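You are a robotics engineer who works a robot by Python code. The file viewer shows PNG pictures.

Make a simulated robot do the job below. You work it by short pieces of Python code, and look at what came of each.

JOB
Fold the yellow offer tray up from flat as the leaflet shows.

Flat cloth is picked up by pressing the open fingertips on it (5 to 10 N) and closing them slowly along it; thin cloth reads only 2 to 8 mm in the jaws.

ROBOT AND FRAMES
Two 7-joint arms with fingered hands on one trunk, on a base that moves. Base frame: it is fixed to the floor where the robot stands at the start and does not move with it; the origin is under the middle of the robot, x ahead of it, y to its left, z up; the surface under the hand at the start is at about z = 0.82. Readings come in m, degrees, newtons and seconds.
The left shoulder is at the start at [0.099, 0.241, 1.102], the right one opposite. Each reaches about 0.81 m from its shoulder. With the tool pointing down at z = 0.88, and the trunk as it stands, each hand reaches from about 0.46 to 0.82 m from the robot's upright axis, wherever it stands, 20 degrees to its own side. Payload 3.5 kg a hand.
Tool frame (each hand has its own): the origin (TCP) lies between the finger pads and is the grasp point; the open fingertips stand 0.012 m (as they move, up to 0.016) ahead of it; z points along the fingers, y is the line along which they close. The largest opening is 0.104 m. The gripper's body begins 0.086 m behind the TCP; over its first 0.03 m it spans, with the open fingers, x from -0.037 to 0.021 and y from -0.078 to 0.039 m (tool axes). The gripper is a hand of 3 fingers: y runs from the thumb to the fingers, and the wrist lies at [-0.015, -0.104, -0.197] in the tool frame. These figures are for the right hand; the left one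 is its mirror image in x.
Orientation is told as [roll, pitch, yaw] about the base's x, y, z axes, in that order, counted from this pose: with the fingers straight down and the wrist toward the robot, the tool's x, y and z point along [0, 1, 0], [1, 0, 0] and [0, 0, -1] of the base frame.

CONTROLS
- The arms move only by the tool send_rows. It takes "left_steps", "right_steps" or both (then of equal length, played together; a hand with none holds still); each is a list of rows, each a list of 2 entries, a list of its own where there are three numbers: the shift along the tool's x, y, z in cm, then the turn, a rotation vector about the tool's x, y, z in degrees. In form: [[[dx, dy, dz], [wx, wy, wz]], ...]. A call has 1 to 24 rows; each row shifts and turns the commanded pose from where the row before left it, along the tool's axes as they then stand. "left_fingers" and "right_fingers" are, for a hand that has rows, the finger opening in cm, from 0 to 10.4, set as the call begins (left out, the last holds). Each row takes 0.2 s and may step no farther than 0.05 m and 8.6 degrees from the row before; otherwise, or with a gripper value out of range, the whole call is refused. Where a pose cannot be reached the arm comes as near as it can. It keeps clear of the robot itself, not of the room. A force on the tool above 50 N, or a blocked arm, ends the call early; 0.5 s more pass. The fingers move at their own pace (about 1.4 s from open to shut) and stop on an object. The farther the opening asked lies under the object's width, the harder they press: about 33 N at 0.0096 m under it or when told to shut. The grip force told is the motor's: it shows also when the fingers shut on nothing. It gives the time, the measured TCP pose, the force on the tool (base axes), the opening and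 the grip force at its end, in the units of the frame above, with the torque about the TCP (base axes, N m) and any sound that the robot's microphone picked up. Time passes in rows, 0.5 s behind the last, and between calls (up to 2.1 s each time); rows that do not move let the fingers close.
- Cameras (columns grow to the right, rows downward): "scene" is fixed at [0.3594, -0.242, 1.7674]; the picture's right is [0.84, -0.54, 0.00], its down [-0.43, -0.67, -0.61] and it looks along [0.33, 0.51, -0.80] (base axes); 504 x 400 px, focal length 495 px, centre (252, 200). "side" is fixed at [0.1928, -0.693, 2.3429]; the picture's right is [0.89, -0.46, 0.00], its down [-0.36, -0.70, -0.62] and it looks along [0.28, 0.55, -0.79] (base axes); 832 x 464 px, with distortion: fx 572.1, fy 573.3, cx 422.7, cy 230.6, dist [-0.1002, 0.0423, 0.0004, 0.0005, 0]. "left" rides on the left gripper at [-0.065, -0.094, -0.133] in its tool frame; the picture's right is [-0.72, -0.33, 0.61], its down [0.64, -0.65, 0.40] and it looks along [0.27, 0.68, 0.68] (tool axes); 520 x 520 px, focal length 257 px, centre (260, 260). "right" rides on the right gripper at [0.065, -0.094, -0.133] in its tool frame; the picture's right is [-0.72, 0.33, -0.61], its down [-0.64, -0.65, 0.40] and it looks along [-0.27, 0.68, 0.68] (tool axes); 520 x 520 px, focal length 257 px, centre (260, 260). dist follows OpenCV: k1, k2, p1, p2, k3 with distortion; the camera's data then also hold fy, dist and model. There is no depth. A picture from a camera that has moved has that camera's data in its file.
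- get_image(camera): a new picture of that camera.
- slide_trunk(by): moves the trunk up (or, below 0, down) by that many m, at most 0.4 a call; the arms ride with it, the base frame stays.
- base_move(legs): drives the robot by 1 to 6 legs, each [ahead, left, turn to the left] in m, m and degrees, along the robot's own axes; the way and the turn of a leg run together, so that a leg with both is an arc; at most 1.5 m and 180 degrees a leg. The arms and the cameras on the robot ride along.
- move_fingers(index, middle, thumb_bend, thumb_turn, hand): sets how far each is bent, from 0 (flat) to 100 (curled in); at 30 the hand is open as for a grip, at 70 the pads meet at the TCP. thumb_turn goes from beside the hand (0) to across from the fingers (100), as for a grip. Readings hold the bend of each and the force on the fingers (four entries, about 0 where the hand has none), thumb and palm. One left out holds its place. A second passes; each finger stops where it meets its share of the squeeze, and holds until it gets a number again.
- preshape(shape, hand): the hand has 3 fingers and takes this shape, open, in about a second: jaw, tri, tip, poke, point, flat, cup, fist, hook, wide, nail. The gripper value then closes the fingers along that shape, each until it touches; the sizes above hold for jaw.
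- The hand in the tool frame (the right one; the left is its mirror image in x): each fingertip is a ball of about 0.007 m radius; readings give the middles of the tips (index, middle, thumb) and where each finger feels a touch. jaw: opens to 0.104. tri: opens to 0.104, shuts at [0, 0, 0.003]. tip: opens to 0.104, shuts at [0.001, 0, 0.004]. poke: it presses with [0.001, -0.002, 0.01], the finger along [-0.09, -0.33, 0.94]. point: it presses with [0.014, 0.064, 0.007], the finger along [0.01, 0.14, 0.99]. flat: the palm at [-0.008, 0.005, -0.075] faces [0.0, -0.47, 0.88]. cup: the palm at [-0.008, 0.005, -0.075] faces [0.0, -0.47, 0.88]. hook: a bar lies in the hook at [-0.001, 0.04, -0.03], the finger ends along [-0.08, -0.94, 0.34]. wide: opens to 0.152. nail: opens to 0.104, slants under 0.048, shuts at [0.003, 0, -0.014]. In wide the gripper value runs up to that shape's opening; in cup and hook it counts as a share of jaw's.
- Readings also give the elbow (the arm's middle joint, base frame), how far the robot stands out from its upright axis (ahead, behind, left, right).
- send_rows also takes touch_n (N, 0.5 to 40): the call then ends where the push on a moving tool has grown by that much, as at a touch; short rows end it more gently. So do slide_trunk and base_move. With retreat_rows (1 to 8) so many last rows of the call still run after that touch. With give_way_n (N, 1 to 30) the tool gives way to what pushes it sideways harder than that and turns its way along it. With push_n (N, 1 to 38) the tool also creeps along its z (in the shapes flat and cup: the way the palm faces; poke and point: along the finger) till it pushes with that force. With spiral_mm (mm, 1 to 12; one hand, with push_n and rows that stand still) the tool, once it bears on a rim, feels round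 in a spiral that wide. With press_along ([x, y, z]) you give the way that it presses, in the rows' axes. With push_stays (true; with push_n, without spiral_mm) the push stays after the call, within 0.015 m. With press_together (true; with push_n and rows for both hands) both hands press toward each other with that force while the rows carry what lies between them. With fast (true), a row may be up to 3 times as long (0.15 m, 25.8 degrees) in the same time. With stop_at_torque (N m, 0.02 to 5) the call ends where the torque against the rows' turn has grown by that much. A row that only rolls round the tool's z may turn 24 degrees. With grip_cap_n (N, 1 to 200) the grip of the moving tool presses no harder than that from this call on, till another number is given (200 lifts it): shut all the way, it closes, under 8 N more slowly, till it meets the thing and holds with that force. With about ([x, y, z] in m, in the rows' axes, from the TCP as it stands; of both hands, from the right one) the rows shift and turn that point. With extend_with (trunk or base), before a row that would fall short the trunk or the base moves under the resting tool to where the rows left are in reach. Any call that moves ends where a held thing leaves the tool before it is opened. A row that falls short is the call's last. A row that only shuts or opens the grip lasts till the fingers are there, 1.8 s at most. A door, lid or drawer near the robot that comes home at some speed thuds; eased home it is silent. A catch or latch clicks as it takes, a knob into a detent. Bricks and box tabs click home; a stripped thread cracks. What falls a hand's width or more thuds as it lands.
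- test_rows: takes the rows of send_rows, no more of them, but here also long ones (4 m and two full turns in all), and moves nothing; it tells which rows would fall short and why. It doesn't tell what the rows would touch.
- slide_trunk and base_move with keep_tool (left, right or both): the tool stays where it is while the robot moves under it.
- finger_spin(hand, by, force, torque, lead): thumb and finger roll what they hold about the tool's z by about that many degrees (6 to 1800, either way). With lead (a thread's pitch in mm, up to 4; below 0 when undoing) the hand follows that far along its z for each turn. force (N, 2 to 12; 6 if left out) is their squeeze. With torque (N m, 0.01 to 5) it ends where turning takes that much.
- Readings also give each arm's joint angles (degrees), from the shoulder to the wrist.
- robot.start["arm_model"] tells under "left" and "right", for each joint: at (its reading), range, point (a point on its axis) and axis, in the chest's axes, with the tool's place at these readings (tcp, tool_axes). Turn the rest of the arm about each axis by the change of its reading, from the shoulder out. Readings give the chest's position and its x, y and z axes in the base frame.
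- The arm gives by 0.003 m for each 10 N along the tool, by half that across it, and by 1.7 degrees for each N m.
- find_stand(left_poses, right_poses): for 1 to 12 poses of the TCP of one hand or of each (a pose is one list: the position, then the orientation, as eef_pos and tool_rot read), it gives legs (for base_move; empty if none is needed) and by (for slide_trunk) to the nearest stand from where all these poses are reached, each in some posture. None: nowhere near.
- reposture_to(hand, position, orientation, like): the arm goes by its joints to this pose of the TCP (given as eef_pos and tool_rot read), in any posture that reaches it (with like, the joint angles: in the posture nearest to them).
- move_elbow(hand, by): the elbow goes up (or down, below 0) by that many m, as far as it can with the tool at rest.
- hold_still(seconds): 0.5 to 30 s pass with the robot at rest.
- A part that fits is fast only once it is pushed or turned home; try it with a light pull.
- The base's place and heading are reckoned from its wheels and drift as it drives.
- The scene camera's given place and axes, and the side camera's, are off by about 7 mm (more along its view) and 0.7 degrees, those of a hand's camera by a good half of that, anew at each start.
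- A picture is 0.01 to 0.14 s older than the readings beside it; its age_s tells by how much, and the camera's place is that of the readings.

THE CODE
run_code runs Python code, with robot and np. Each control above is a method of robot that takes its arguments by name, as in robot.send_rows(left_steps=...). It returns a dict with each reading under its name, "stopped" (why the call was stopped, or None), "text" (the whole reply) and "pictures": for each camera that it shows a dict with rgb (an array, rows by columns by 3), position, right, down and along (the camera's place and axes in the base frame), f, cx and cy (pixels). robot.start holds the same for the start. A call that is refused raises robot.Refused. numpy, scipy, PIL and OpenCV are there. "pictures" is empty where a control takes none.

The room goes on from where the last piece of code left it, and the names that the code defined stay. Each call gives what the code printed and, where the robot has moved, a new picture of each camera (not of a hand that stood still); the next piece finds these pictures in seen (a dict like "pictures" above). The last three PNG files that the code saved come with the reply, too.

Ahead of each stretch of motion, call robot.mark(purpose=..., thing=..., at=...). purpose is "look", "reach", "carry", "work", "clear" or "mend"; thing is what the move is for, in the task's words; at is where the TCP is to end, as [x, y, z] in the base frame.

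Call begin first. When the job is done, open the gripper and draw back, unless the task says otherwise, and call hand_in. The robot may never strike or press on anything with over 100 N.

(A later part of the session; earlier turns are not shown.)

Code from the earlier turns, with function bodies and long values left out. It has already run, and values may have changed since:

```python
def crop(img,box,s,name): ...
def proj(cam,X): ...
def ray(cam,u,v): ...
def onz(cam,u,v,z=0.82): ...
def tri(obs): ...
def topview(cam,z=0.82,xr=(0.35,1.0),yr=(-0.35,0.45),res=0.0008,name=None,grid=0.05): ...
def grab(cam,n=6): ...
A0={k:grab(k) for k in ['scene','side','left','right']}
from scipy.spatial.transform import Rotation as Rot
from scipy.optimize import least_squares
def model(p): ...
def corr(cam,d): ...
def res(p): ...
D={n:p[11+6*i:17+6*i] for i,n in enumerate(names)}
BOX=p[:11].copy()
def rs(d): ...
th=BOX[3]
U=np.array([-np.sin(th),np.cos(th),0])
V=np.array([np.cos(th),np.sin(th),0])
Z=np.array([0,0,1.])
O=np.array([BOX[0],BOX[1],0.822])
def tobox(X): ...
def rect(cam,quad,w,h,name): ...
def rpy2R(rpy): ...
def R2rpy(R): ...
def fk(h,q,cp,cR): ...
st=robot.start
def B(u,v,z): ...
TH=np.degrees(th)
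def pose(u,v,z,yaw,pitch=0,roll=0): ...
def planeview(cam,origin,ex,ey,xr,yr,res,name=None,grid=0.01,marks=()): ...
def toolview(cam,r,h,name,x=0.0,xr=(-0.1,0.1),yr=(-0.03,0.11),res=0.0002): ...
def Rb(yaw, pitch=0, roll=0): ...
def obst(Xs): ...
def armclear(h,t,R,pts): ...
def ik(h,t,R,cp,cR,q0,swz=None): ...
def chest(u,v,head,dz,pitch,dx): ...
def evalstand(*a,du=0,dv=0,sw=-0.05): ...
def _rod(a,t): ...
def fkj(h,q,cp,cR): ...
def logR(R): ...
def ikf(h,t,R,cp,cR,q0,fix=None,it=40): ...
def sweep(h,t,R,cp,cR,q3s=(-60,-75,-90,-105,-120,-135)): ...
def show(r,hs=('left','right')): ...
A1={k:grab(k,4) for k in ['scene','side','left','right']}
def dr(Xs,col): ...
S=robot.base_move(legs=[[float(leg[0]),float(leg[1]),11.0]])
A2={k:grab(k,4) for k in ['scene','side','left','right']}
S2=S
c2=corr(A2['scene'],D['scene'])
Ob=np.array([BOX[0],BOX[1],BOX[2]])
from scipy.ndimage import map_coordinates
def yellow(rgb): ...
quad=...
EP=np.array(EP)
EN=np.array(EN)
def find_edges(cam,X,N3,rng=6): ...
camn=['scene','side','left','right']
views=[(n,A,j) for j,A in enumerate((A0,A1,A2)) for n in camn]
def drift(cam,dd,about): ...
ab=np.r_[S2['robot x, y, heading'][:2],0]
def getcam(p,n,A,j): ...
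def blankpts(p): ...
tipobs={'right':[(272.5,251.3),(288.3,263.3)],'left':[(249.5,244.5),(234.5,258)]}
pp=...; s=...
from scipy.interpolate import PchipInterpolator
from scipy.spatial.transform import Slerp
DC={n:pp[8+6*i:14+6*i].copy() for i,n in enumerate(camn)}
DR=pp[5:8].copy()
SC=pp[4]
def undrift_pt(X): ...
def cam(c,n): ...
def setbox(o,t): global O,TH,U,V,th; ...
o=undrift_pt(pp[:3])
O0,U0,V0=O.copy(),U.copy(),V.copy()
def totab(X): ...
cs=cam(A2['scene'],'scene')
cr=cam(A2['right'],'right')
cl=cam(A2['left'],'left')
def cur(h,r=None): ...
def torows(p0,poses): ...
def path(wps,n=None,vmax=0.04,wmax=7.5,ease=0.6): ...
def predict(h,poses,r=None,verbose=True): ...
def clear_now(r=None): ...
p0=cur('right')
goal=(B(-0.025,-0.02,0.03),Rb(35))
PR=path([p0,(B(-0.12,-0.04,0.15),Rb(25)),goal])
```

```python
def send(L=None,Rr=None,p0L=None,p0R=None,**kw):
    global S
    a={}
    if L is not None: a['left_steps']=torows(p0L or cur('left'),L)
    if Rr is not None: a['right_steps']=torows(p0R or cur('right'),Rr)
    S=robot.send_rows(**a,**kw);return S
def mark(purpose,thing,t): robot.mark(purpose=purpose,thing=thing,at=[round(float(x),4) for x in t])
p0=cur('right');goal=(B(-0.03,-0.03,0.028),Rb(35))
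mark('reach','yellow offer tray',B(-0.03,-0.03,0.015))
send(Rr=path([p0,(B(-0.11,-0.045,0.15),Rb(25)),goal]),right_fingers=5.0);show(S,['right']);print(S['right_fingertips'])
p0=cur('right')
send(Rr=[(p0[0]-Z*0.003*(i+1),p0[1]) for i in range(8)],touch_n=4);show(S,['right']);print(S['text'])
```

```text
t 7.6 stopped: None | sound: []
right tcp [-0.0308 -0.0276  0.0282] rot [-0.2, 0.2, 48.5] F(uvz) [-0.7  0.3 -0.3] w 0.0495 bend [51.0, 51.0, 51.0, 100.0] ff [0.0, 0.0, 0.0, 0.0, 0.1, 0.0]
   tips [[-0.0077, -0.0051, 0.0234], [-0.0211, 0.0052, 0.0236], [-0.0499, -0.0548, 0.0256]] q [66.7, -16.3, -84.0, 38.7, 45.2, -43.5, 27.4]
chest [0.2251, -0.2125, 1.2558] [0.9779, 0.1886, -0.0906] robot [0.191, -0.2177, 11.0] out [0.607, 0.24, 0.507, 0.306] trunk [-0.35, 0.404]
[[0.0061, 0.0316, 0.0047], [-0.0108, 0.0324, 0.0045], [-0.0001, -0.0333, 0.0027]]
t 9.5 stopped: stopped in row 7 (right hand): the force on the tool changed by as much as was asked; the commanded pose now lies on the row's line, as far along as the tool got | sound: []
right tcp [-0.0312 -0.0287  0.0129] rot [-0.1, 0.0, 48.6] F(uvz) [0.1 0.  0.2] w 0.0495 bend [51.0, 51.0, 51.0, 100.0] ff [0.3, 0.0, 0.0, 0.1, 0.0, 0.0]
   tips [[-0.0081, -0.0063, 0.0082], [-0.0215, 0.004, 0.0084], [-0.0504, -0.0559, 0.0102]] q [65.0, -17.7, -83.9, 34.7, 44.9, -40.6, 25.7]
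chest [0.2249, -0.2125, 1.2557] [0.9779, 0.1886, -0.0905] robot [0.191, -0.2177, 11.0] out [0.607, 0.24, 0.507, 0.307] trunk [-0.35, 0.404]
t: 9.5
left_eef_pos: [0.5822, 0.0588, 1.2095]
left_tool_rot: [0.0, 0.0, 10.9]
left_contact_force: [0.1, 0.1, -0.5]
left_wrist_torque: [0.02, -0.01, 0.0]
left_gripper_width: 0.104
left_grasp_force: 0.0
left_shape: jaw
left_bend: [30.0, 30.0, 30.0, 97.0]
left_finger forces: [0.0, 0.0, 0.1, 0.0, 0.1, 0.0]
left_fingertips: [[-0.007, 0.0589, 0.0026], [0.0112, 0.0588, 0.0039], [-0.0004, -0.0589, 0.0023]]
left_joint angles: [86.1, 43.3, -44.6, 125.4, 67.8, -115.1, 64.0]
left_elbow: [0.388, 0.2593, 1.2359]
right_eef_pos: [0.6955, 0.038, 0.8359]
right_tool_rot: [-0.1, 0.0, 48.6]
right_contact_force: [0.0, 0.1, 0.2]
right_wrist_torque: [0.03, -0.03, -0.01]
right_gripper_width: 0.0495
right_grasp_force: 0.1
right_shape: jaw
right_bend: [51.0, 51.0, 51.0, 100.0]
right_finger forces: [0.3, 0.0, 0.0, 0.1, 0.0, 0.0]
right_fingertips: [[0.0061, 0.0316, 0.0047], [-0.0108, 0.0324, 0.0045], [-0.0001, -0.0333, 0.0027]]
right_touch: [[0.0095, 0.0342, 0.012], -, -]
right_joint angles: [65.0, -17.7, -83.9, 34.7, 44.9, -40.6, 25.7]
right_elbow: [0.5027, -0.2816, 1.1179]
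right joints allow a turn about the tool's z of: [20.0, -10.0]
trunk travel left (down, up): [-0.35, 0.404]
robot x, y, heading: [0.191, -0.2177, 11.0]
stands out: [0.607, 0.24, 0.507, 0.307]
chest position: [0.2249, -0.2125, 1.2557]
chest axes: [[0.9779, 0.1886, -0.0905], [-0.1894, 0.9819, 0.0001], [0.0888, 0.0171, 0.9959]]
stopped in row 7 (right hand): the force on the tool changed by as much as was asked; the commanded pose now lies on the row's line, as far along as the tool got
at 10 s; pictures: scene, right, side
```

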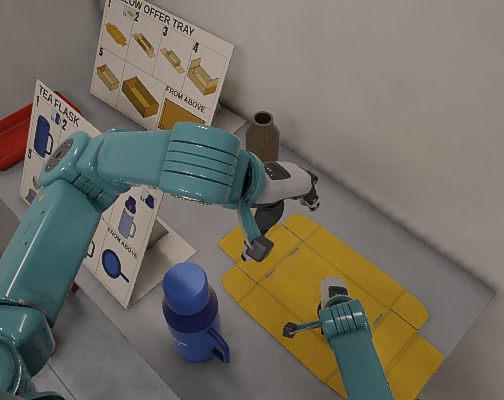

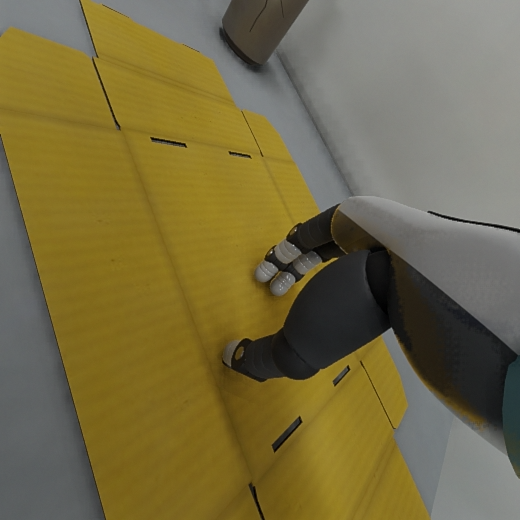

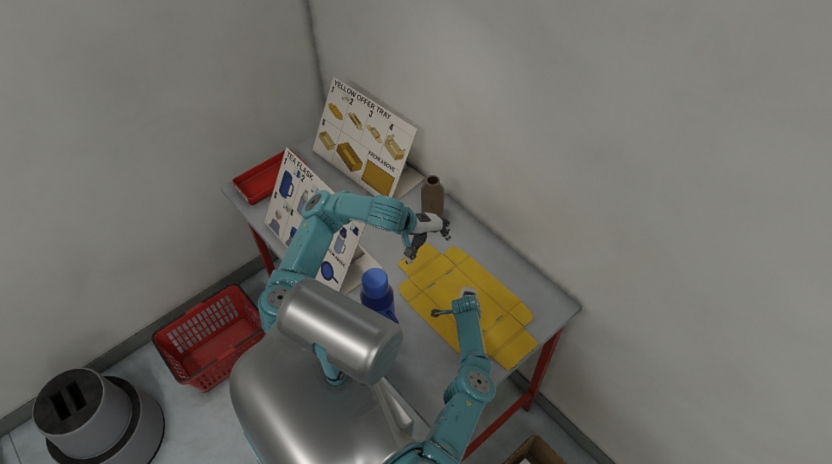

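```python
A3r=grab('right',4);S3=S
O[2]=0.822;O0[2]=0.822
p0=cur('right')
R1=Rb(35,2.0)
g=(p0[0]-0.19*U-0.06*V,R1)
mark('carry','yellow offer tray',g[0])
P_=[(p0[0],R1),(p0[0],R1),(p0[0],R1)]+path([(p0[0],R1),g],n=14)
send(Rr=P_,push_n=5);show(S,['right']);print(S['right_touch'])
```

```text
t 13.4 stopped: None | sound: []
right tcp [-0.2196 -0.0892  0.0139] rot [0.2, -1.8, 48.6] F(uvz) [0.7 1.2 4.1] w 0.05 bend [51.0, 51.0, 50.0, 100.0] ff [0.0, 0.0, 0.0, 0.1, 3.4, 0.1]
   tips [[-0.1964, -0.0667, 0.0102], [-0.2097, -0.0564, 0.0104], [-0.238, -0.1153, 0.0109]] q [57.7, 27.3, -82.4, 92.4, 33.7, -48.2, 37.9]
chest [0.225, -0.2124, 1.2557] [0.9779, 0.1886, -0.0906] robot [0.191, -0.2177, 11.0] out [0.554, 0.24, 0.507, 0.419] trunk [-0.35, 0.404]
[None, None, [0.0038, -0.0361, 0.0109]]
at 13 s; pictures: scene, right, side
```

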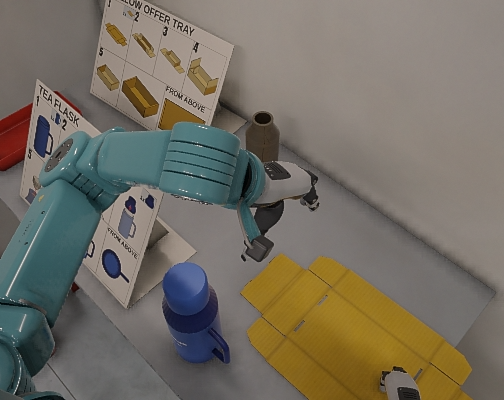

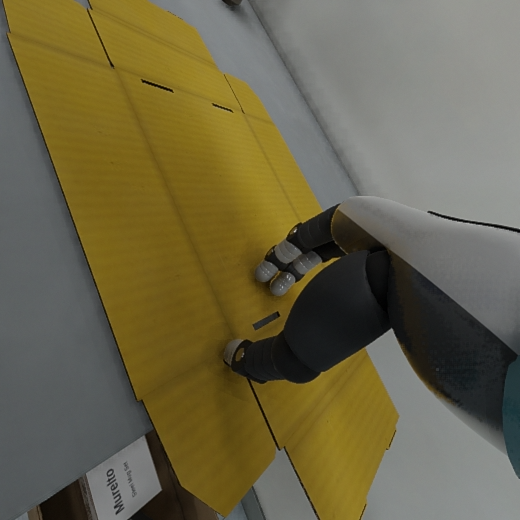

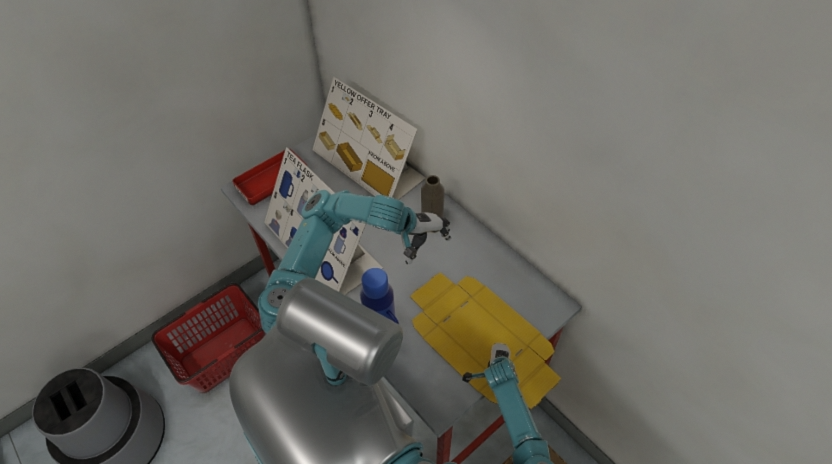

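```python
def fitflat(cams,x0,sel=None,rngs=(10,8,5,4),zt=0.8245,scale=None):
    p=np.array(x0,float);sc=scale or SC
    def bp(p): return blankpts(np.r_[p[0],p[1],zt,p[2],sc])
    for rng in rngs:
        X,N3=bp(p);E=[[e for e in find_edges(c,X,N3,rng) if sel is None or sel[e[0]]] for c in cams]
        def rr(p):
            X,_=bp(p);r=[]
            for c,e in zip(cams,E):
                if e: r+=list(((proj(c,X[[x[0] for x in e]])-np.array([x[1] for x in e]))*np.array([x[2] for x in e])).sum(1))
            return np.array(r)
        s=least_squares(rr,p,loss='soft_l1',f_scale=0.5);p=s.x
    print('n',[len(e) for e in E],'rms %.2f'%np.sqrt(np.mean(s.fun**2)),'table frame',totab([p[0],p[1],O0[2]]),'yaw',round(np.degrees(p[2]),2))
    return p
A4={k:grab(k,3) for k in ['scene','side','right']};S4=S
cs=cam(A4['scene'],'scene')
a_=onz(cs,325,298,0.8245);b_=onz(cs,300,325,0.8245);print(totab(a_),totab(b_))
t_=np.arctan2(*(a_-b_)[[1,0]]);c_=(a_+b_)/2-0.112*np.array([-np.sin(t_),np.cos(t_),0])
x=fitflat([cs],[c_[0],c_[1],t_])
for n in('side','right'): fitflat([cam(A4[n],n)],x)
fitflat([cam(A3r,'right')],[O0[0],O0[1],th])
```

```text
[-0.0061  0.0009  0.0025] [-0.0077 -0.0793  0.0025]
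n [143] rms 0.10 table frame [-0.1189 -0.0412  0.    ] yaw 15.21
n [192] rms 0.10 table frame [-0.1189 -0.0412  0.    ] yaw 15.15
n [124] rms 1.18 table frame [-0.1212 -0.0416  0.    ] yaw 15.0
n [102] rms 1.07 table frame [ 0.0048 -0.0017  0.    ] yaw 13.23
at 13 s; pictures: none, as the robot has not moved
```

```python
ZT=0.8243
XB=x.copy()
def calib(n,vs,extra=None):
    d=DC[n].copy()
    for rng in(8,5,4):
        E=[]
        for c,bp in vs:
            X,N3=blankpts(np.r_[bp[0],bp[1],ZT,bp[2],SC]);E.append((c,X,find_edges(corr(c,d),X,N3,rng)))
        def rr(d):
            r=[]
            for c,X,e in E: r+=list(((proj(corr(c,d),X[[x[0] for x in e]])-np.array([x[1] for x in e]))*np.array([x[2] for x in e])).sum(1)/0.8)
            if extra: r+=extra(d)
            return np.r_[r,d[:3]/0.003,d[3:]/0.005]
        s=least_squares(rr,d,loss='soft_l1');d=s.x
    print(n,[len(e[2]) for e in E],'rms',np.sqrt(np.mean(s.fun**2)),d[:3]*1000,np.degrees(d[3:]),s.fun[-10:]);return d
def tipres(h):
    def f(d):
        R=rpy2R(st[h+'_tool_rot']);t=np.array(st[h+'_eef_pos']);c=corr(A0[h],d);r=[]
        for f_,o in zip(st[h+'_fingertips'],tipobs[h]): r+=list((proj(c,t+R@np.array(f_))-o)/1.0)
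        return r
    return f
b0=[O0[0],O0[1],np.arctan2(V0[1],V0[0])]
dR=calib('right',[(A2['right'],b0),(A3r,b0),(A4['right'],XB)],tipres('right'))
dR=calib('right',[(A3r,b0)],tipres('right'))
dR=calib('right',[(A4['right'],XB)],tipres('right'))
print(A3r['position'],A3r['along'],S3['right_eef_pos'],S3['right_tool_rot'])
```

```text
right [92, 126, 148] rms 0.5474196212491882 [-1.8752  1.9046 -2.4214] [-0.0863 -0.1632 -0.291 ] [ 1.4765 -2.5761 -0.651  -1.5236 -0.6251  0.6349 -0.8071 -0.3013 -0.5696
 -1.0157]
right [125] rms 0.31692884728809356 [-3.1255  1.3814 -1.9548] [-0.0811  0.1036 -0.2266] [ 1.7936 -1.9567 -0.343  -0.9128 -1.0418  0.4605 -0.6516 -0.2831  0.3616
 -0.7909]
right [148] rms 0.34142686871505656 [-2.553   2.1443 -2.3791] [ 0.0111 -0.021  -0.2951] [ 1.6529 -2.4235 -0.4995 -1.3624 -0.851   0.7148 -0.793   0.0386 -0.0731
 -1.0302]
[0.5835 0.0091 0.9685] [ 0.6537  0.3356 -0.6783] [0.6955, 0.038, 0.8359] [-0.1, 0.0, 48.6]
at 13 s; pictures: none, as the robot has not moved
```

```python
DC['right']=calib('right',[(A3r,b0),(A4['right'],XB)],tipres('right'))
toolview(cam(A4['right'],'right'),S4,'right','a.png',xr=(-0.08,0.06),yr=(-0.025,0.08),res=0.00015)
def T(u,v,z): return O0+u*U0+v*V0+z*Z
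TH0=np.degrees(np.arctan2(V0[1],V0[0]))
def Rt(yaw,pitch=0,roll=0): return Rb(yaw+TH0-TH,pitch,roll)
setbox([XB[0],XB[1],0.822],XB[2])
pL=cur('left');pR=cur('right')
gL=(B(0.055,0,0.12),Rb(-80))
PL=path([pL,(T(-0.04,-0.08,0.27),Rb(-40)),gL]);o=predict('left',PL)
PL2=path([gL,(B(0.055,0,0.015),Rb(-85)),(T(-0.135,-0.06,0.015),Rb(-87))],vmax=0.02)
o=predict('left',PL+PL2)
for a_ in o[::2]: print(round(a_[0],3),a_[1],np.round(a_[3]),totab(a_[4]))
print(robot.test_rows(left_steps=torows(pL,PL+PL2[1::2]))['text'])
```

```text
right [126, 148] rms 0.4052325404733663 [-2.5438  2.4161 -2.2028] [ 0.0378  0.0032 -0.2632] [ 1.5395 -2.6467 -0.5953 -1.5741 -0.8479  0.8054 -0.7343  0.132   0.0112
 -0.9187]
left rows 12 min clear 0.009 flask at 11 max ik err 0.0001 end q [ 61.  32. -56.  81.  83. -69. -41.] elbow [ 0.2036 -0.2759  0.2946]
left rows 22 min clear -0.051 flask at 19 max ik err 0.0002 end q [ 55.  18. -61.  65.  80. -60. -53.] elbow [ 0.1352 -0.2756  0.2543]
0.113 tea [  84.   43.  -45.  125.   67. -111.   60.] [ 0.2566 -0.2721  0.4065]
0.1 tea [  79.   43.  -47.  123.   64. -101.   49.] [ 0.2563 -0.2753  0.3843]
0.089 tea [ 72.  43. -49. 117.  64. -88.  32.] [ 0.2539 -0.2808  0.3561]
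0.07 flask [ 66.  41. -52. 107.  68. -76.   9.] [ 0.2467 -0.2855  0.3298]
0.039 flask [ 63.  38. -54.  96.  75. -70. -15.] [ 0.2301 -0.283   0.3108]
0.017 flask [ 62.  34. -56.  85.  81. -68. -33.] [ 0.2122 -0.2783  0.2989]
-0.001 flask [ 60.  31. -57.  79.  83. -67. -43.] [ 0.2002 -0.2782  0.2877]
-0.026 flask [ 57.  29. -58.  72.  83. -64. -50.] [ 0.1888 -0.2825  0.2722]
-0.045 flask [ 55.  26. -58.  65.  84. -62. -59.] [ 0.1735 -0.2839  0.2604]
-0.049 flask [ 55.  24. -59.  64.  84. -62. -59.] [ 0.1638 -0.2814  0.2585]
-0.047 flask [ 55.  20. -61.  65.  81. -61. -55.] [ 0.1443 -0.2773  0.2553]
every row is in reach
left fingertips at the last pose, as now bent (base frame): [[0.701, -0.127, 0.833], [0.717, -0.122, 0.832], [0.67, -0.014, 0.834]]
at 13 s; pictures: scene, side, a.png
```

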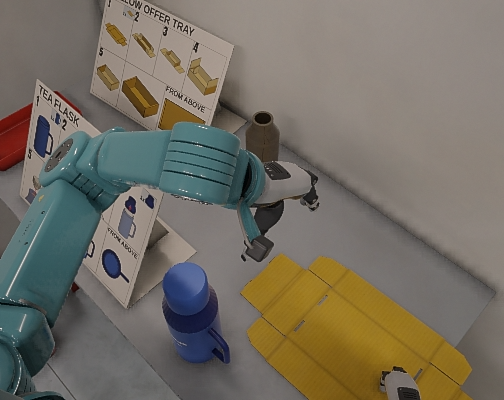

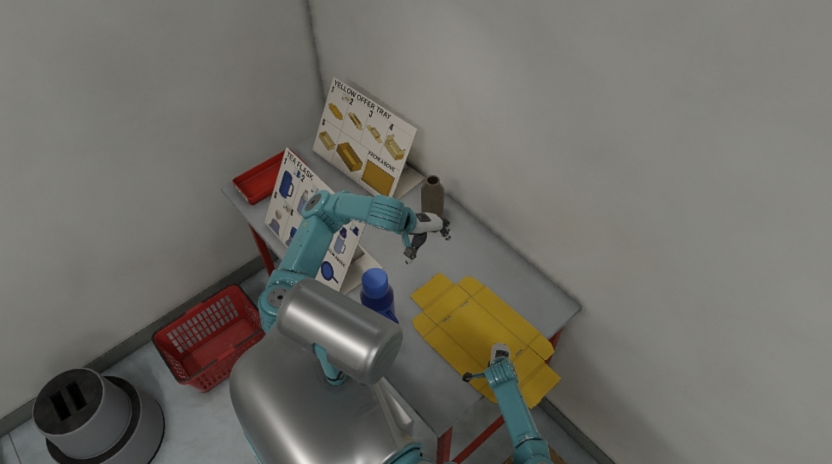

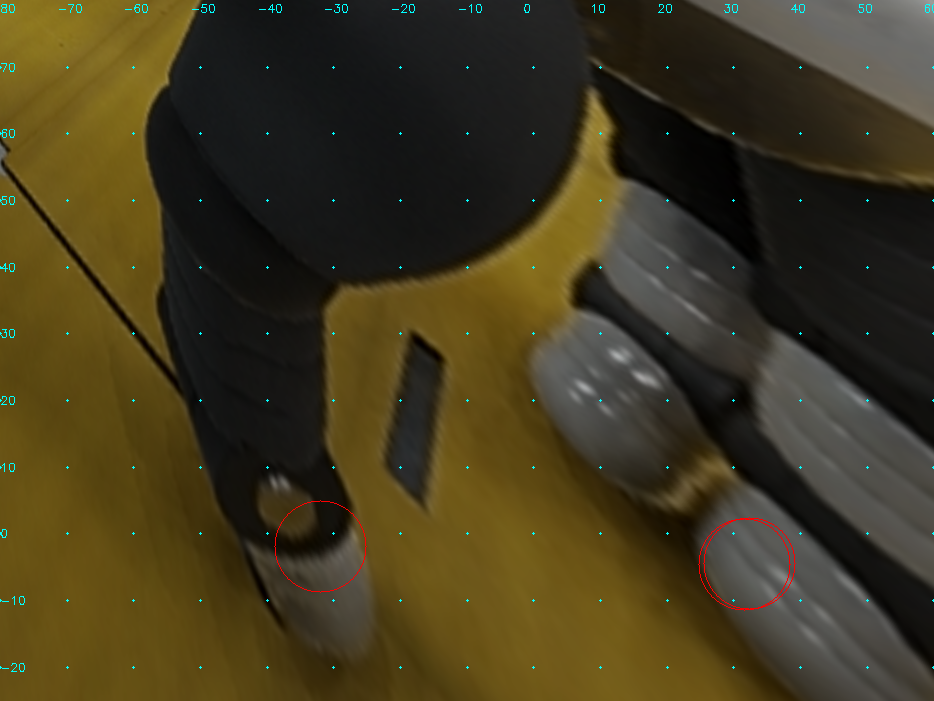

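```python
def obst(Xs):
    d=np.atleast_2d(Xs)-O0;u=d@U0;v=d@V0;z=d[:,2]
    def cyl(cu,cv,r,h):
        a=np.hypot(u-cu,v-cv)-r;b=z-h
        return np.where((a>0)&(b>0),np.hypot(a,b),np.maximum(a,b))
    out={}
    out['flask']=np.minimum.reduce([cyl(0.111,-0.243,0.037,0.251),cyl(0.111,-0.243,0.053,0.185),cyl(0.045,-0.225,0.015,0.15)])
    out['vase']=cyl(0.315,0.15,0.037,0.21)
    def slab(u0,u1,v0,z0,v1,z1):
        e=np.array([v1-v0,z1-z0]);t=np.clip(((v-v0)*e[0]+(z-z0)*e[1])/(e@e),0,1)
        return np.sqrt((v-v0-t*e[0])**2+(z-z0-t*e[1])**2+np.maximum(0,np.maximum(u0-u,u-u1))**2)
    out['tea']=slab(0.26,0.69,-0.30,0,-0.15,0.268)
    out['wall']=0.258-v
    return out
cp=np.array(S['chest position']);cR=np.array(S['chest axes']).T
for nm,(t,R) in dict(above=(B(0.055,0,0.05),Rb(-85)),down=(B(0.055,0,0.015),Rb(-85)),hold=(T(-0.135,-0.06,0.015),Rb(-87))).items():
    print(nm)
    for o_ in sweep('left',t,R,cp,cR,(-90,-105,-120,-130,-140)): print('  ',o_)
gL=(B(0.055,0,0.05),Rb(-85))
qg,e,_=ikf('left',*gL,cp,cR,[75,25,-125,55,135,-35,-70],fix=2);print(qg,e)
q0=np.array(S['left_joint angles'])
for s_ in np.linspace(0,1,9):
    t,R,pts,_=fkj('left',q0+(qg-q0)*s_,cp,cR);c=armclear('left',t,R,pts);print(totab(t),totab(pts[3]),{k:round(x,3) for k,x in c.items()})
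```

```text
above
   (0.02, 'flask', array([ 74,  32, -90,  69, 109, -48, -57]), array([ 0.32, -0.2 ,  0.33]))
   (0.036, 'flask', array([  82,   31, -105,   69,  122,  -42,  -62]), array([ 0.32, -0.19,  0.36]))
   (0.052, 'flask', array([  90,   28, -120,   69,  140,  -36,  -70]), array([ 0.31, -0.18,  0.39]))
   (0.062, 'flask', array([  95,   25, -130,   69,  154,  -33,  -79]), array([ 0.3 , -0.18,  0.41]))
down
   (-0.004, 'flask', array([ 70,  29, -90,  64, 110, -47, -63]), array([ 0.31, -0.21,  0.32]))
   (0.016, 'flask', array([  78,   28, -105,   64,  125,  -40,  -68]), array([ 0.31, -0.19,  0.34]))
   (0.03, 'flask', array([  85,   26, -120,   64,  143,  -35,  -76]), array([ 0.29, -0.18,  0.37]))
   (0.039, 'flask', array([  89,   23, -130,   64,  157,  -32,  -84]), array([ 0.28, -0.18,  0.38]))
hold
   (-0.012, 'flask', array([ 70,  22, -90,  65, 103, -45, -54]), array([ 0.27, -0.2 ,  0.31]))
   (0.011, 'flask', array([  78,   21, -105,   65,  118,  -38,  -58]), array([ 0.27, -0.19,  0.34]))
   (0.035, 'flask', array([  85,   18, -120,   65,  137,  -31,  -66]), array([ 0.26, -0.18,  0.37]))
   (0.05, 'flask', array([  90,   15, -130,   65,  154,  -28,  -76]), array([ 0.24, -0.17,  0.38]))
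[  92.2868   26.8408 -125.       69.4557  146.348   -33.99    -74.0936] 0.00013484500556424327
[ 0.0157 -0.1339  0.3865] [ 0.2565 -0.2713  0.4151] {'flask': 0.143, 'vase': 0.389, 'tea': 0.141, 'wall': 0.347}
[-0.0202 -0.145   0.3372] [ 0.2451 -0.2634  0.4132] {'flask': 0.136, 'vase': 0.383, 'tea': 0.135, 'wall': 0.344}
[-0.0498 -0.1587  0.2932] [ 0.234  -0.2563  0.4111] {'flask': 0.13, 'vase': 0.378, 'tea': 0.13, 'wall': 0.351}
[-0.0747 -0.169   0.2535] [ 0.2232 -0.2502  0.409 ] {'flask': 0.124, 'vase': 0.373, 'tea': 0.127, 'wall': 0.324}
[-0.0952 -0.1709  0.2153] [ 0.2129 -0.2448  0.4069] {'flask': 0.114, 'vase': 0.362, 'tea': 0.125, 'wall': 0.298}
[-0.1093 -0.1606  0.1757] [ 0.2031 -0.2402  0.405 ] {'flask': 0.096, 'vase': 0.342, 'tea': 0.124, 'wall': 0.278}
[-0.1126 -0.1356  0.1333] [ 0.1939 -0.2363  0.4033] {'flask': 0.079, 'vase': 0.308, 'tea': 0.122, 'wall': 0.262}
[-0.0992 -0.0956  0.0894] [ 0.1854 -0.2329  0.402 ] {'flask': 0.065, 'vase': 0.274, 'tea': 0.117, 'wall': 0.249}
[-0.064  -0.0428  0.0501] [ 0.1775 -0.23    0.4012] {'flask': 0.057, 'vase': 0.238, 'tea': 0.108, 'wall': 0.238}
at 13 s; pictures: none, as the robot has not moved
```

```python
def tippose(X,R,tip): return (np.asarray(X)-R@np.asarray(tip),R)
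THB=np.array([0,-0.038,0.003])
pR=cur('right')
gR=tippose(T(-0.282,-0.212,0.025),Rt(10,25),THB)
PR=path([pR,(pR[0]+0.025*Z-0.005*U0-0.008*V0,Rt(33,5)),gR],vmax=0.03);predict('right',PR)
mark('reach','near long wall of the tray',gR[0])
send(Rr=PR,right_fingers=6.0);show(S,['right'])
mark('reach','floor of the tray',gL[0])
S=robot.reposture_to(hand='left',position=[float(x) for x in gL[0]],orientation=[float(x) for x in R2rpy(gL[1])],like=[float(x) for x in qg]);show(S,['left']);clear_now()
```

```text
right rows 6 min clear 0.228 flask at 0 max ik err 0.0001 end q [ 28.  41. -75. 124. -28. -67.  78.] elbow [-0.585  -0.4437  0.2064]
t 15.2 stopped: None | sound: []
right tcp [-0.1561 -0.1423  0.0391] rot [0.1, -25.0, 23.7] F(uvz) [-0.7 -1.1 -1. ] w 0.0602 bend [47.0, 47.0, 47.0, 100.0] ff [0.1, 0.0, 0.0, 0.0, 0.0, 0.0]
   tips [[-0.1445, -0.1095, 0.0502], [-0.1618, -0.1056, 0.0506], [-0.1614, -0.1755, 0.0198]] q [26.1, 40.8, -73.8, 123.0, -28.8, -65.0, 77.5]
chest [0.2254, -0.2122, 1.2557] [0.9778, 0.1886, -0.0909] robot [0.191, -0.2177, 11.0] out [0.511, 0.24, 0.507, 0.484] trunk [-0.35, 0.404]
t 18.2 stopped: None | sound: []
left tcp [0.0567 0.001  0.05  ] rot [0.1, -0.1, -70.0] F(uvz) [0.4 0.2 0.6] w 0.104 bend [30.0, 30.0, 30.0, 97.0] ff [0.0, 0.0, 0.0, 0.0, 0.0, 0.0]
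   tips [[-0.0026, -0.0011, 0.0475], [-0.0009, 0.017, 0.0462], [0.1154, -0.0043, 0.0476]] q [88.6, 28.4, -118.0, 68.9, 137.4, -36.5, -69.7]
chest [0.2232, -0.2126, 1.2574] [0.9779, 0.1886, -0.09] robot [0.191, -0.2177, 11.0] out [0.577, 0.24, 0.438, 0.484] trunk [-0.35, 0.404]
left clear {'flask': 0.049, 'tea': 0.1} elbow [ 0.1863 -0.2362  0.387 ]
right clear {} elbow [-0.5844 -0.4487  0.2029]
at 18 s; pictures: scene, right, left, side
```

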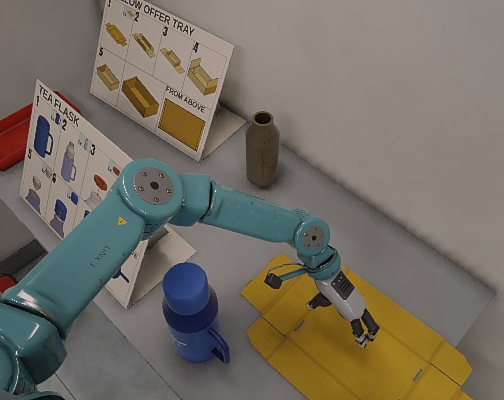

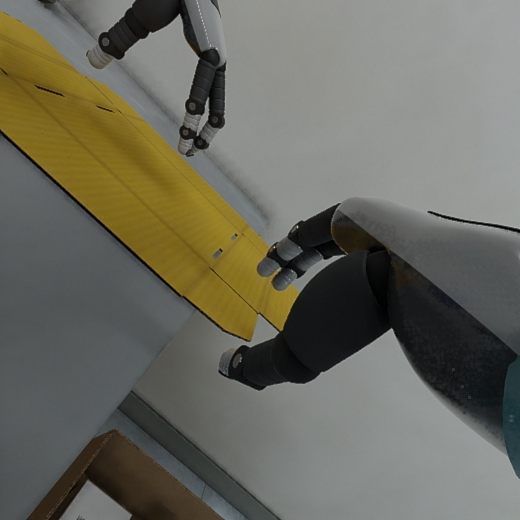

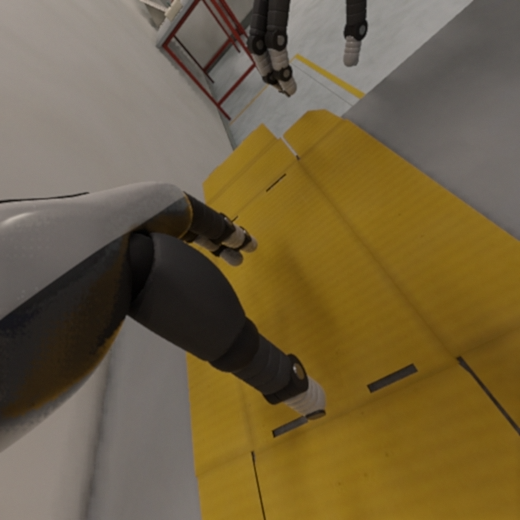

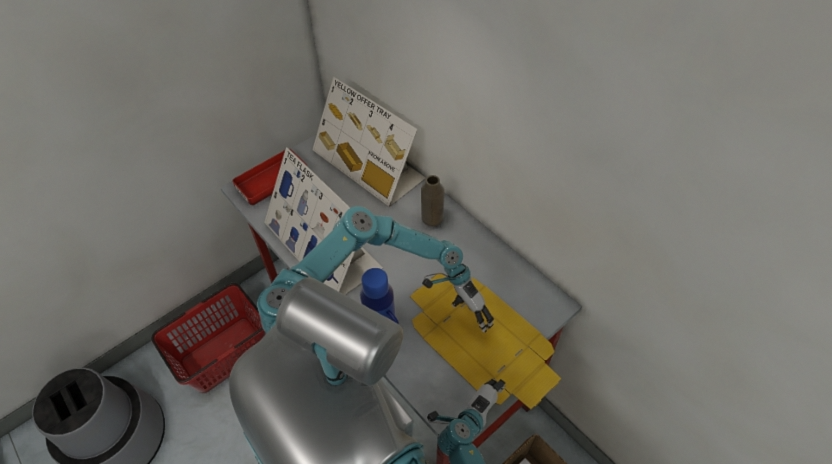

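```python
A5={k:grab(k,4) for k in ['left','right']};S5=S
DC['left']=calib('left',[(A5['left'],XB),(A2['left'],b0)],tipres('left'))
fitflat([cam(A5['right'],'right')],XB);fitflat([cam(A5['left'],'left')],XB)
pL=cur('left');g=(B(0.056,-0.002,0.021),Rb(-88,1.0))
P_=path([pL,g],n=4);predict('left',P_)
mark('reach','floor of the tray',B(0.056,-0.002,0.014))
send(L=P_,left_fingers=7.6);show(S,['left']);clear_now()
pL=cur('left')
send(L=[(pL[0]-Z*0.002*(i+1),pL[1]) for i in range(7)],touch_n=4);show(S,['left']);clear_now();print(S['left_touch'] if 'left_touch' in S else None,S['left_fingertips'])
```

```text
left [112, 182] rms 0.43010625393704544 [0.5439 6.7023 2.9598] [ 0.2295 -0.0492 -0.347 ] [-0.6132 -1.5725 -0.0733  0.0436  0.1813  2.2341  0.9866  0.8011 -0.1717
 -1.2111]
n [135] rms 0.35 table frame [-0.1166 -0.0445  0.    ] yaw 15.22
n [111] rms 0.22 table frame [-0.1153 -0.0413  0.    ] yaw 15.17
left rows 4 min clear 0.028 flask at 3 max ik err 0.0002 end q [  83.   27. -114.   62.  139.  -39.  -78.] elbow [ 0.1747 -0.2385  0.3611]
t 19.4 stopped: None | sound: []
left tcp [ 0.0543 -0.0042  0.0202] rot [-0.2, -0.8, -72.2] F(uvz) [ 0.5  0.4 -0.6] w 0.0765 bend [41.0, 41.0, 41.0, 99.0] ff [0.1, 0.1, 0.0, 0.1, 0.1, 0.0]
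   tips [[0.0096, -0.0081, 0.0174], [0.0101, 0.0091, 0.0158], [0.0985, -0.007, 0.0166]] q [82.4, 26.8, -114.0, 62.9, 137.7, -39.0, -76.2]
chest [0.2232, -0.2126, 1.2574] [0.9779, 0.1886, -0.09] robot [0.191, -0.2177, 11.0] out [0.576, 0.24, 0.428, 0.484] trunk [-0.35, 0.404]
left clear {'flask': 0.026, 'tea': 0.091} elbow [ 0.1769 -0.2356  0.3595]
right clear {} elbow [-0.5844 -0.4487  0.2029]
t 21.3 stopped: stopped in row 7 (left hand): the force on the tool changed by as much as was asked; the commanded pose now lies on the row's line, as far along as the tool got | sound: []
left tcp [ 0.0542 -0.0025  0.0128] rot [-0.2, -0.7, -72.2] F(uvz) [ 0.1 -0.4  0.3] w 0.0774 bend [41.0, 41.0, 40.0, 99.0] ff [0.0, 0.0, 0.1, 0.0, 0.8, 0.0]
   tips [[0.0094, -0.0064, 0.01], [0.01, 0.0109, 0.0083], [0.1001, -0.0042, 0.0094]] q [81.1, 26.1, -113.1, 61.2, 137.3, -39.3, -76.9]
chest [0.2231, -0.2127, 1.2573] [0.9779, 0.1886, -0.0899] robot [0.191, -0.2177, 11.0] out [0.577, 0.24, 0.424, 0.484] trunk [-0.351, 0.403]
left clear {'flask': 0.022, 'tea': 0.092} elbow [ 0.1746 -0.2371  0.3561]
right clear {} elbow [-0.5844 -0.4487  0.2029]
[None, None, [-0.0034, -0.0523, 0.0111]] [[-0.0059, 0.0445, 0.0034], [0.0114, 0.0447, 0.005], [0.0004, -0.046, 0.0028]]
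at 21 s; pictures: scene, left, side
```

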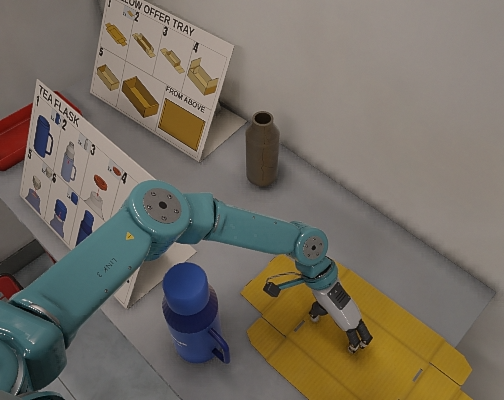

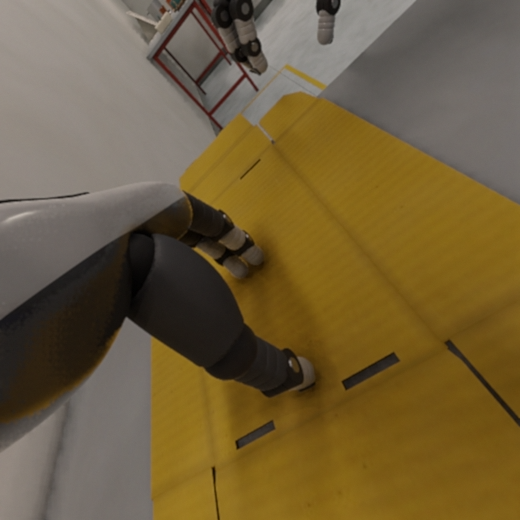

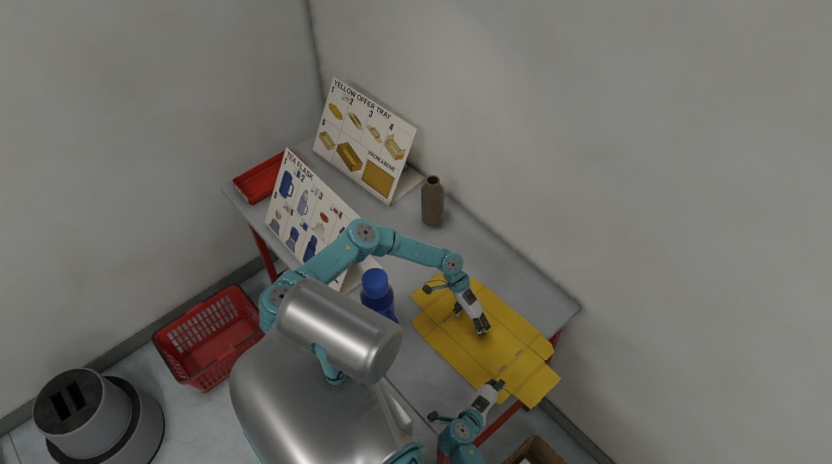

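```python
pL=cur('left');mid=np.array(S['left_fingertips'][1]);Xm=pL[0]+pL[1]@mid
R1=Rb(-88,-1.0,-6)
g1=tippose(Xm+0.0005*Z,R1,mid);dd=T(-0.19,-0.06,0)-O
g2=(g1[0]+dd,R1)
P_=path([pL,g1],n=2)+[g1,g1]+path([g1,g2],n=9)+[g2]
predict('left',P_)
mark('carry','yellow offer tray',g2[0])
send(L=P_,push_n=7,push_stays=True);show(S,['left']);clear_now();print(S.get('left_touch'))
```

```text
left rows 14 min clear 0.023 flask at 0 max ik err 0.0001 end q [  82.   15. -115.   55.  138.  -42.  -68.] elbow [ 0.1143 -0.2263  0.3522]
t 24.6 stopped: None | sound: []
left tcp [-0.016  -0.0216  0.0141] rot [-5.6, 0.2, -73.1] F(uvz) [1.  1.3 4.6] w 0.0788 bend [41.0, 39.0, 40.0, 99.0] ff [0.0, 4.9, 0.0, 0.0, 0.0, 0.1]
   tips [[-0.0606, -0.0265, 0.0111], [-0.064, -0.0096, 0.0094], [0.03, -0.0228, 0.0114]] q [80.1, 16.0, -111.9, 55.5, 135.0, -42.9, -68.0]
chest [0.223, -0.2126, 1.2574] [0.9779, 0.1886, -0.0898] robot [0.191, -0.2177, 11.0] out [0.586, 0.24, 0.374, 0.484] trunk [-0.351, 0.403]
left clear {'flask': 0.024} elbow [ 0.1198 -0.2264  0.347 ]
right clear {} elbow [-0.5844 -0.4487  0.2029]
[None, [0.0155, 0.0486, 0.0123], None]
at 25 s; pictures: scene, left, side
```

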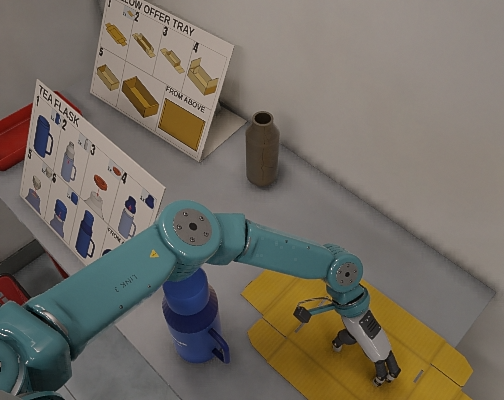

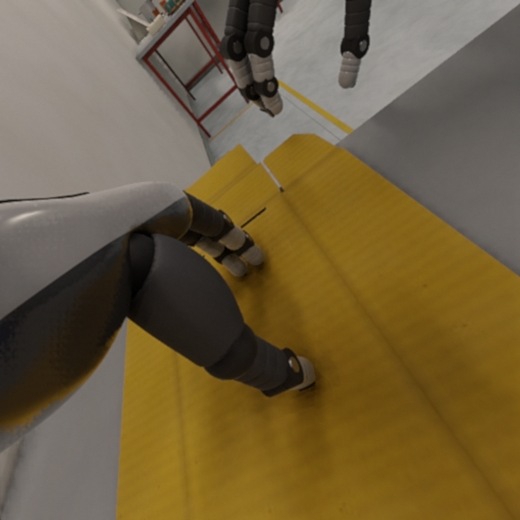

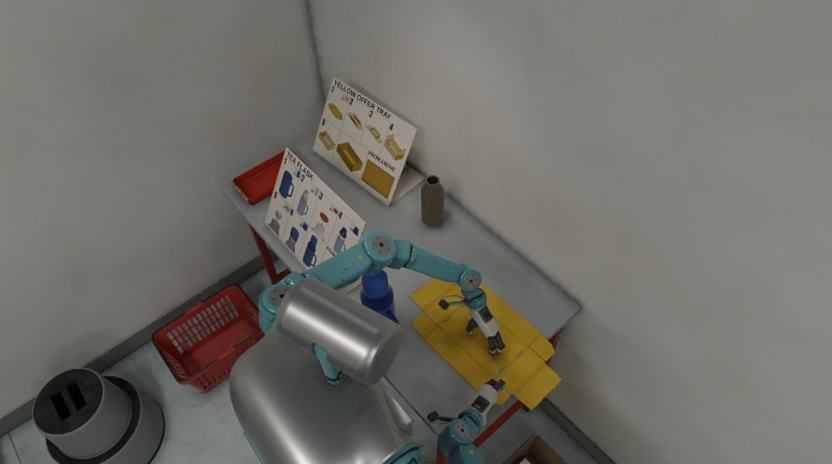

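```python
print(S['text'])
A6={k:grab(k,4) for k in ['left','right','scene']};S6=S
fitflat([cam(A6['scene'],'scene')],XB)
toolview(cam(A6['right'],'right'),S6,'left','a.png',x=-0.004,xr=(-0.08,0.08),yr=(-0.025,0.11),res=0.00016)
toolview(cam(A5['right'],'right'),S5,'left','b.png',x=-0.004,xr=(-0.08,0.08),yr=(-0.025,0.11),res=0.00016)
crop(A6['left']['rgb'],(200,0,400,130),6,'c.png')
```

```text
t: 24.6
left_eef_pos: [0.6874, -0.0713, 0.8361]
left_tool_rot: [-5.6, 0.2, -73.1]
left_contact_force: [1.0, 1.3, 4.6]
left_still pressing with: 7
left_wrist_torque: [-0.21, -0.13, 0.08]
left_gripper_width: 0.0788
left_grasp_force: 0.0
left_shape: jaw
left_bend: [41.0, 39.0, 40.0, 99.0]
left_finger forces: [0.0, 4.9, 0.0, 0.0, 0.0, 0.1]
left_fingertips: [[-0.0059, 0.0445, 0.0034], [0.011, 0.0484, 0.0035], [0.0004, -0.046, 0.0028]]
left_touch: [-, [0.0155, 0.0486, 0.0123], -]
left_joint angles: [80.1, 16.0, -111.9, 55.5, 135.0, -42.9, -68.0]
left_elbow: [0.4678, 0.1382, 1.169]
right_eef_pos: [0.6075, -0.2381, 0.8613]
right_tool_rot: [0.1, -25.1, 23.7]
right_contact_force: [0.2, -0.4, 0.0]
right_wrist_torque: [0.0, -0.01, 0.0]
right_gripper_width: 0.0602
right_grasp_force: 0.0
right_shape: jaw
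right_bend: [47.0, 47.0, 47.0, 100.0]
right_finger forces: [0.1, 0.1, 0.0, 0.1, 0.0, 0.0]
right_fingertips: [[0.0067, 0.0357, 0.0044], [-0.011, 0.037, 0.0045], [-0.0003, -0.0386, 0.0033]]
right_joint angles: [26.1, 40.7, -73.8, 122.8, -28.8, -64.8, 77.5]
right_elbow: [0.4175, -0.5985, 1.0249]
left joints allow a turn about the tool's z of: [20.0, -30.0]
trunk travel left (down, up): [-0.351, 0.403]
robot x, y, heading: [0.191, -0.2177, 11.0]
stands out: [0.586, 0.24, 0.374, 0.484]
chest position: [0.223, -0.2126, 1.2574]
chest axes: [[0.9779, 0.1886, -0.0898], [-0.1893, 0.9819, -0.0001], [0.0882, 0.0171, 0.996]]
n [106] rms 0.12 table frame [-0.1214 -0.0419  0.    ] yaw 15.14
at 25 s; pictures: a.png, b.png, c.png
```

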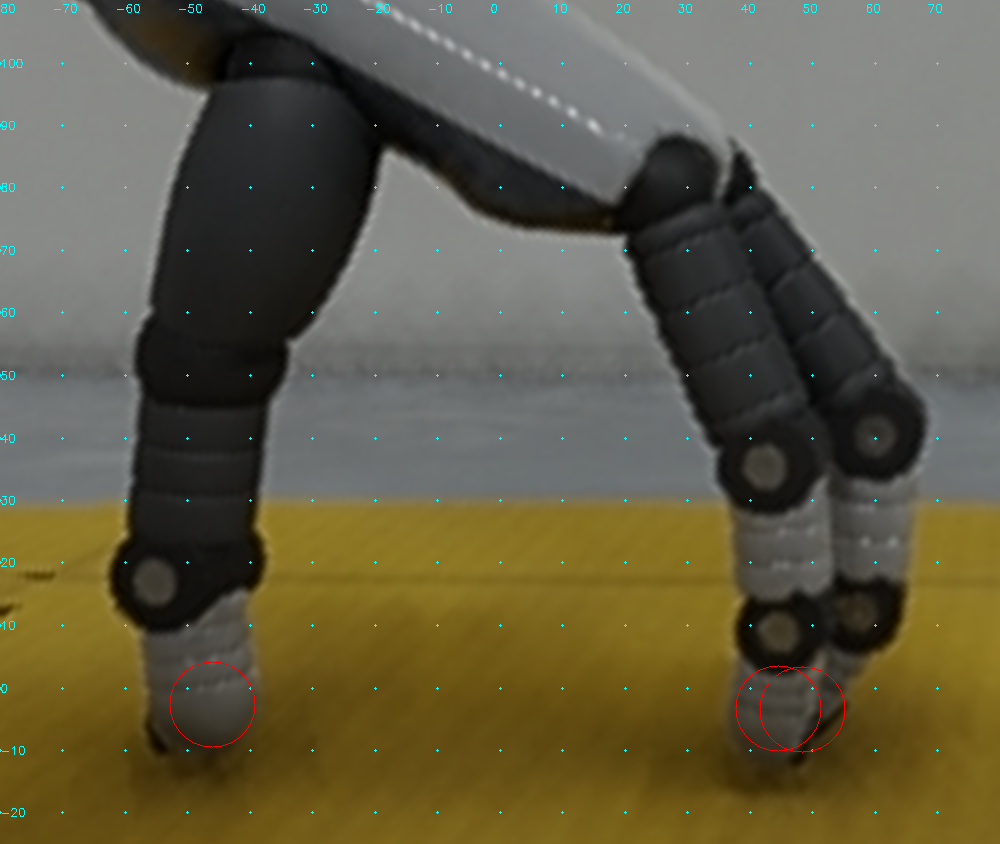

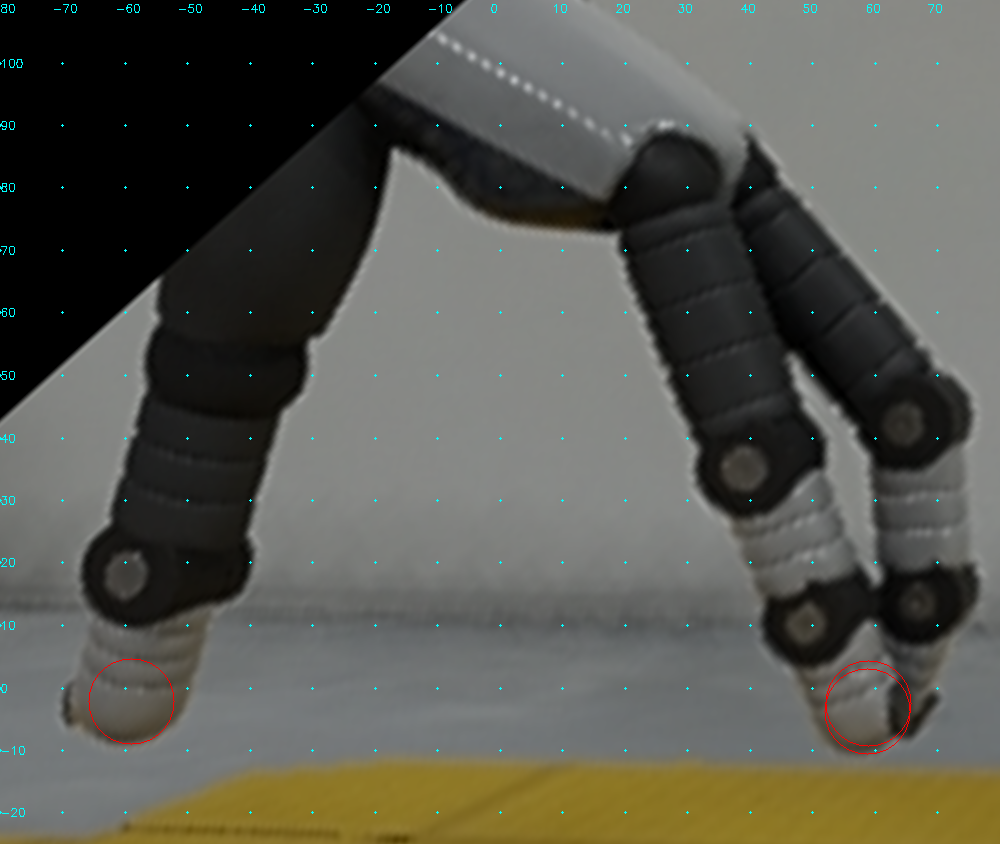

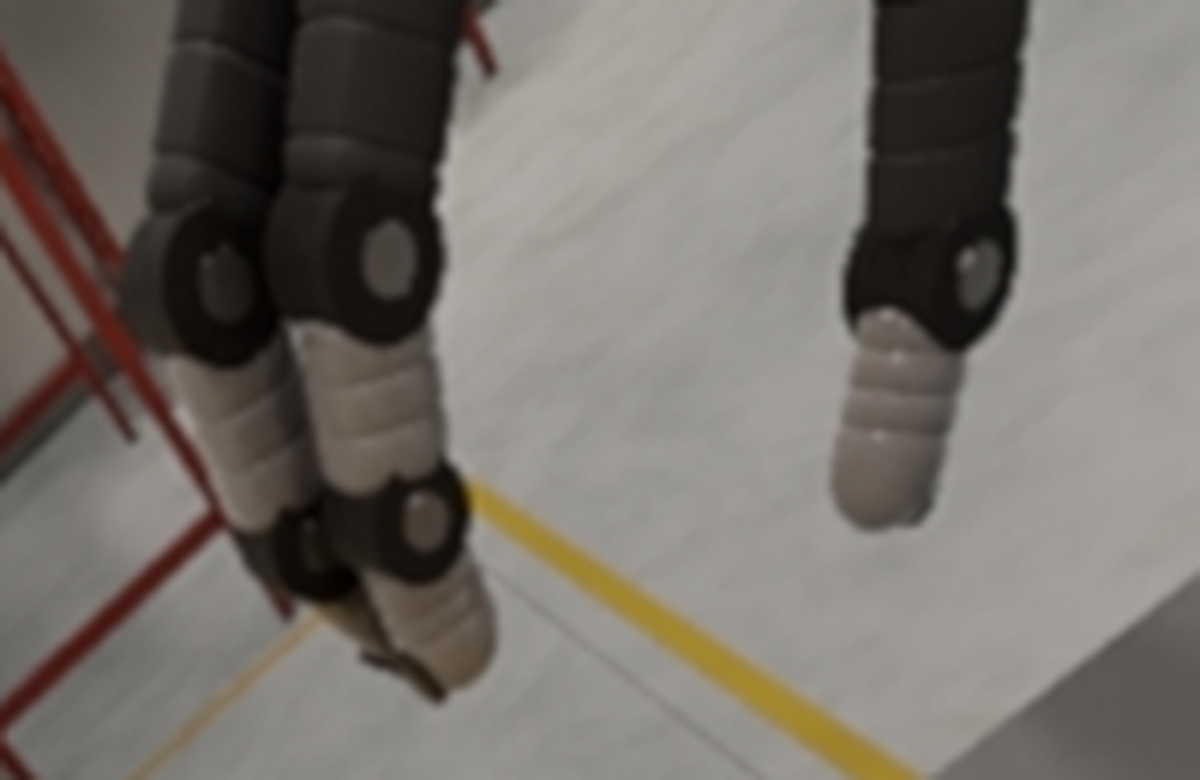

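```python
setbox([XB[0]-0.0005,XB[1]-0.0015,0.822],XB[2])
pL=cur('left');R1=Rb(-88,0,-5)
g=(B(0.038,0.0,0.02),R1)
mark('mend','floor of the tray',B(0.038,0,0.011))
P_=path([pL,(pL[0]+0.009*Z+0.008*U,pL[1]),g],n=5);predict('left',P_)
send(L=P_,left_fingers=10.4)
S=robot.move_fingers(index=26,middle=85,thumb_bend=26,hand='left');show(S,['left']);print(S['left_fingertips']);clear_now()
```

```text
left rows 5 min clear 0.022 flask at 4 max ik err 0.0001 end q [  80.   21. -109.   52.  137.  -48.  -75.] elbow [ 0.144  -0.2336  0.3464]
t 27.3 stopped: None | sound: []
left tcp [ 0.0379 -0.0028  0.0182] rot [-5.5, 0.8, -73.1] F(uvz) [-0.5  0.3  0.2] w 0.1083 bend [28.0, 78.0, 35.0, 97.0] ff [0.0, 0.0, 0.0, 0.0, 0.0, 0.0]
   tips [[-0.0218, -0.0086, 0.0161], [0.0413, 0.0087, 0.0311], [0.1006, -0.005, 0.0187]] q [79.1, 20.7, -108.4, 52.4, 134.5, -48.8, -73.4]
chest [0.2232, -0.2126, 1.2574] [0.9779, 0.1886, -0.09] robot [0.191, -0.2177, 11.0] out [0.597, 0.24, 0.394, 0.484] trunk [-0.351, 0.403]
[[-0.0074, 0.0595, 0.002], [0.0103, -0.0033, -0.0139], [-0.0003, -0.0628, 0.0004]]
left clear {'flask': 0.02, 'tea': 0.11} elbow [ 0.1441 -0.2337  0.3456]
right clear {} elbow [-0.5844 -0.4487  0.2029]
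at 27 s; pictures: scene, left, side
```

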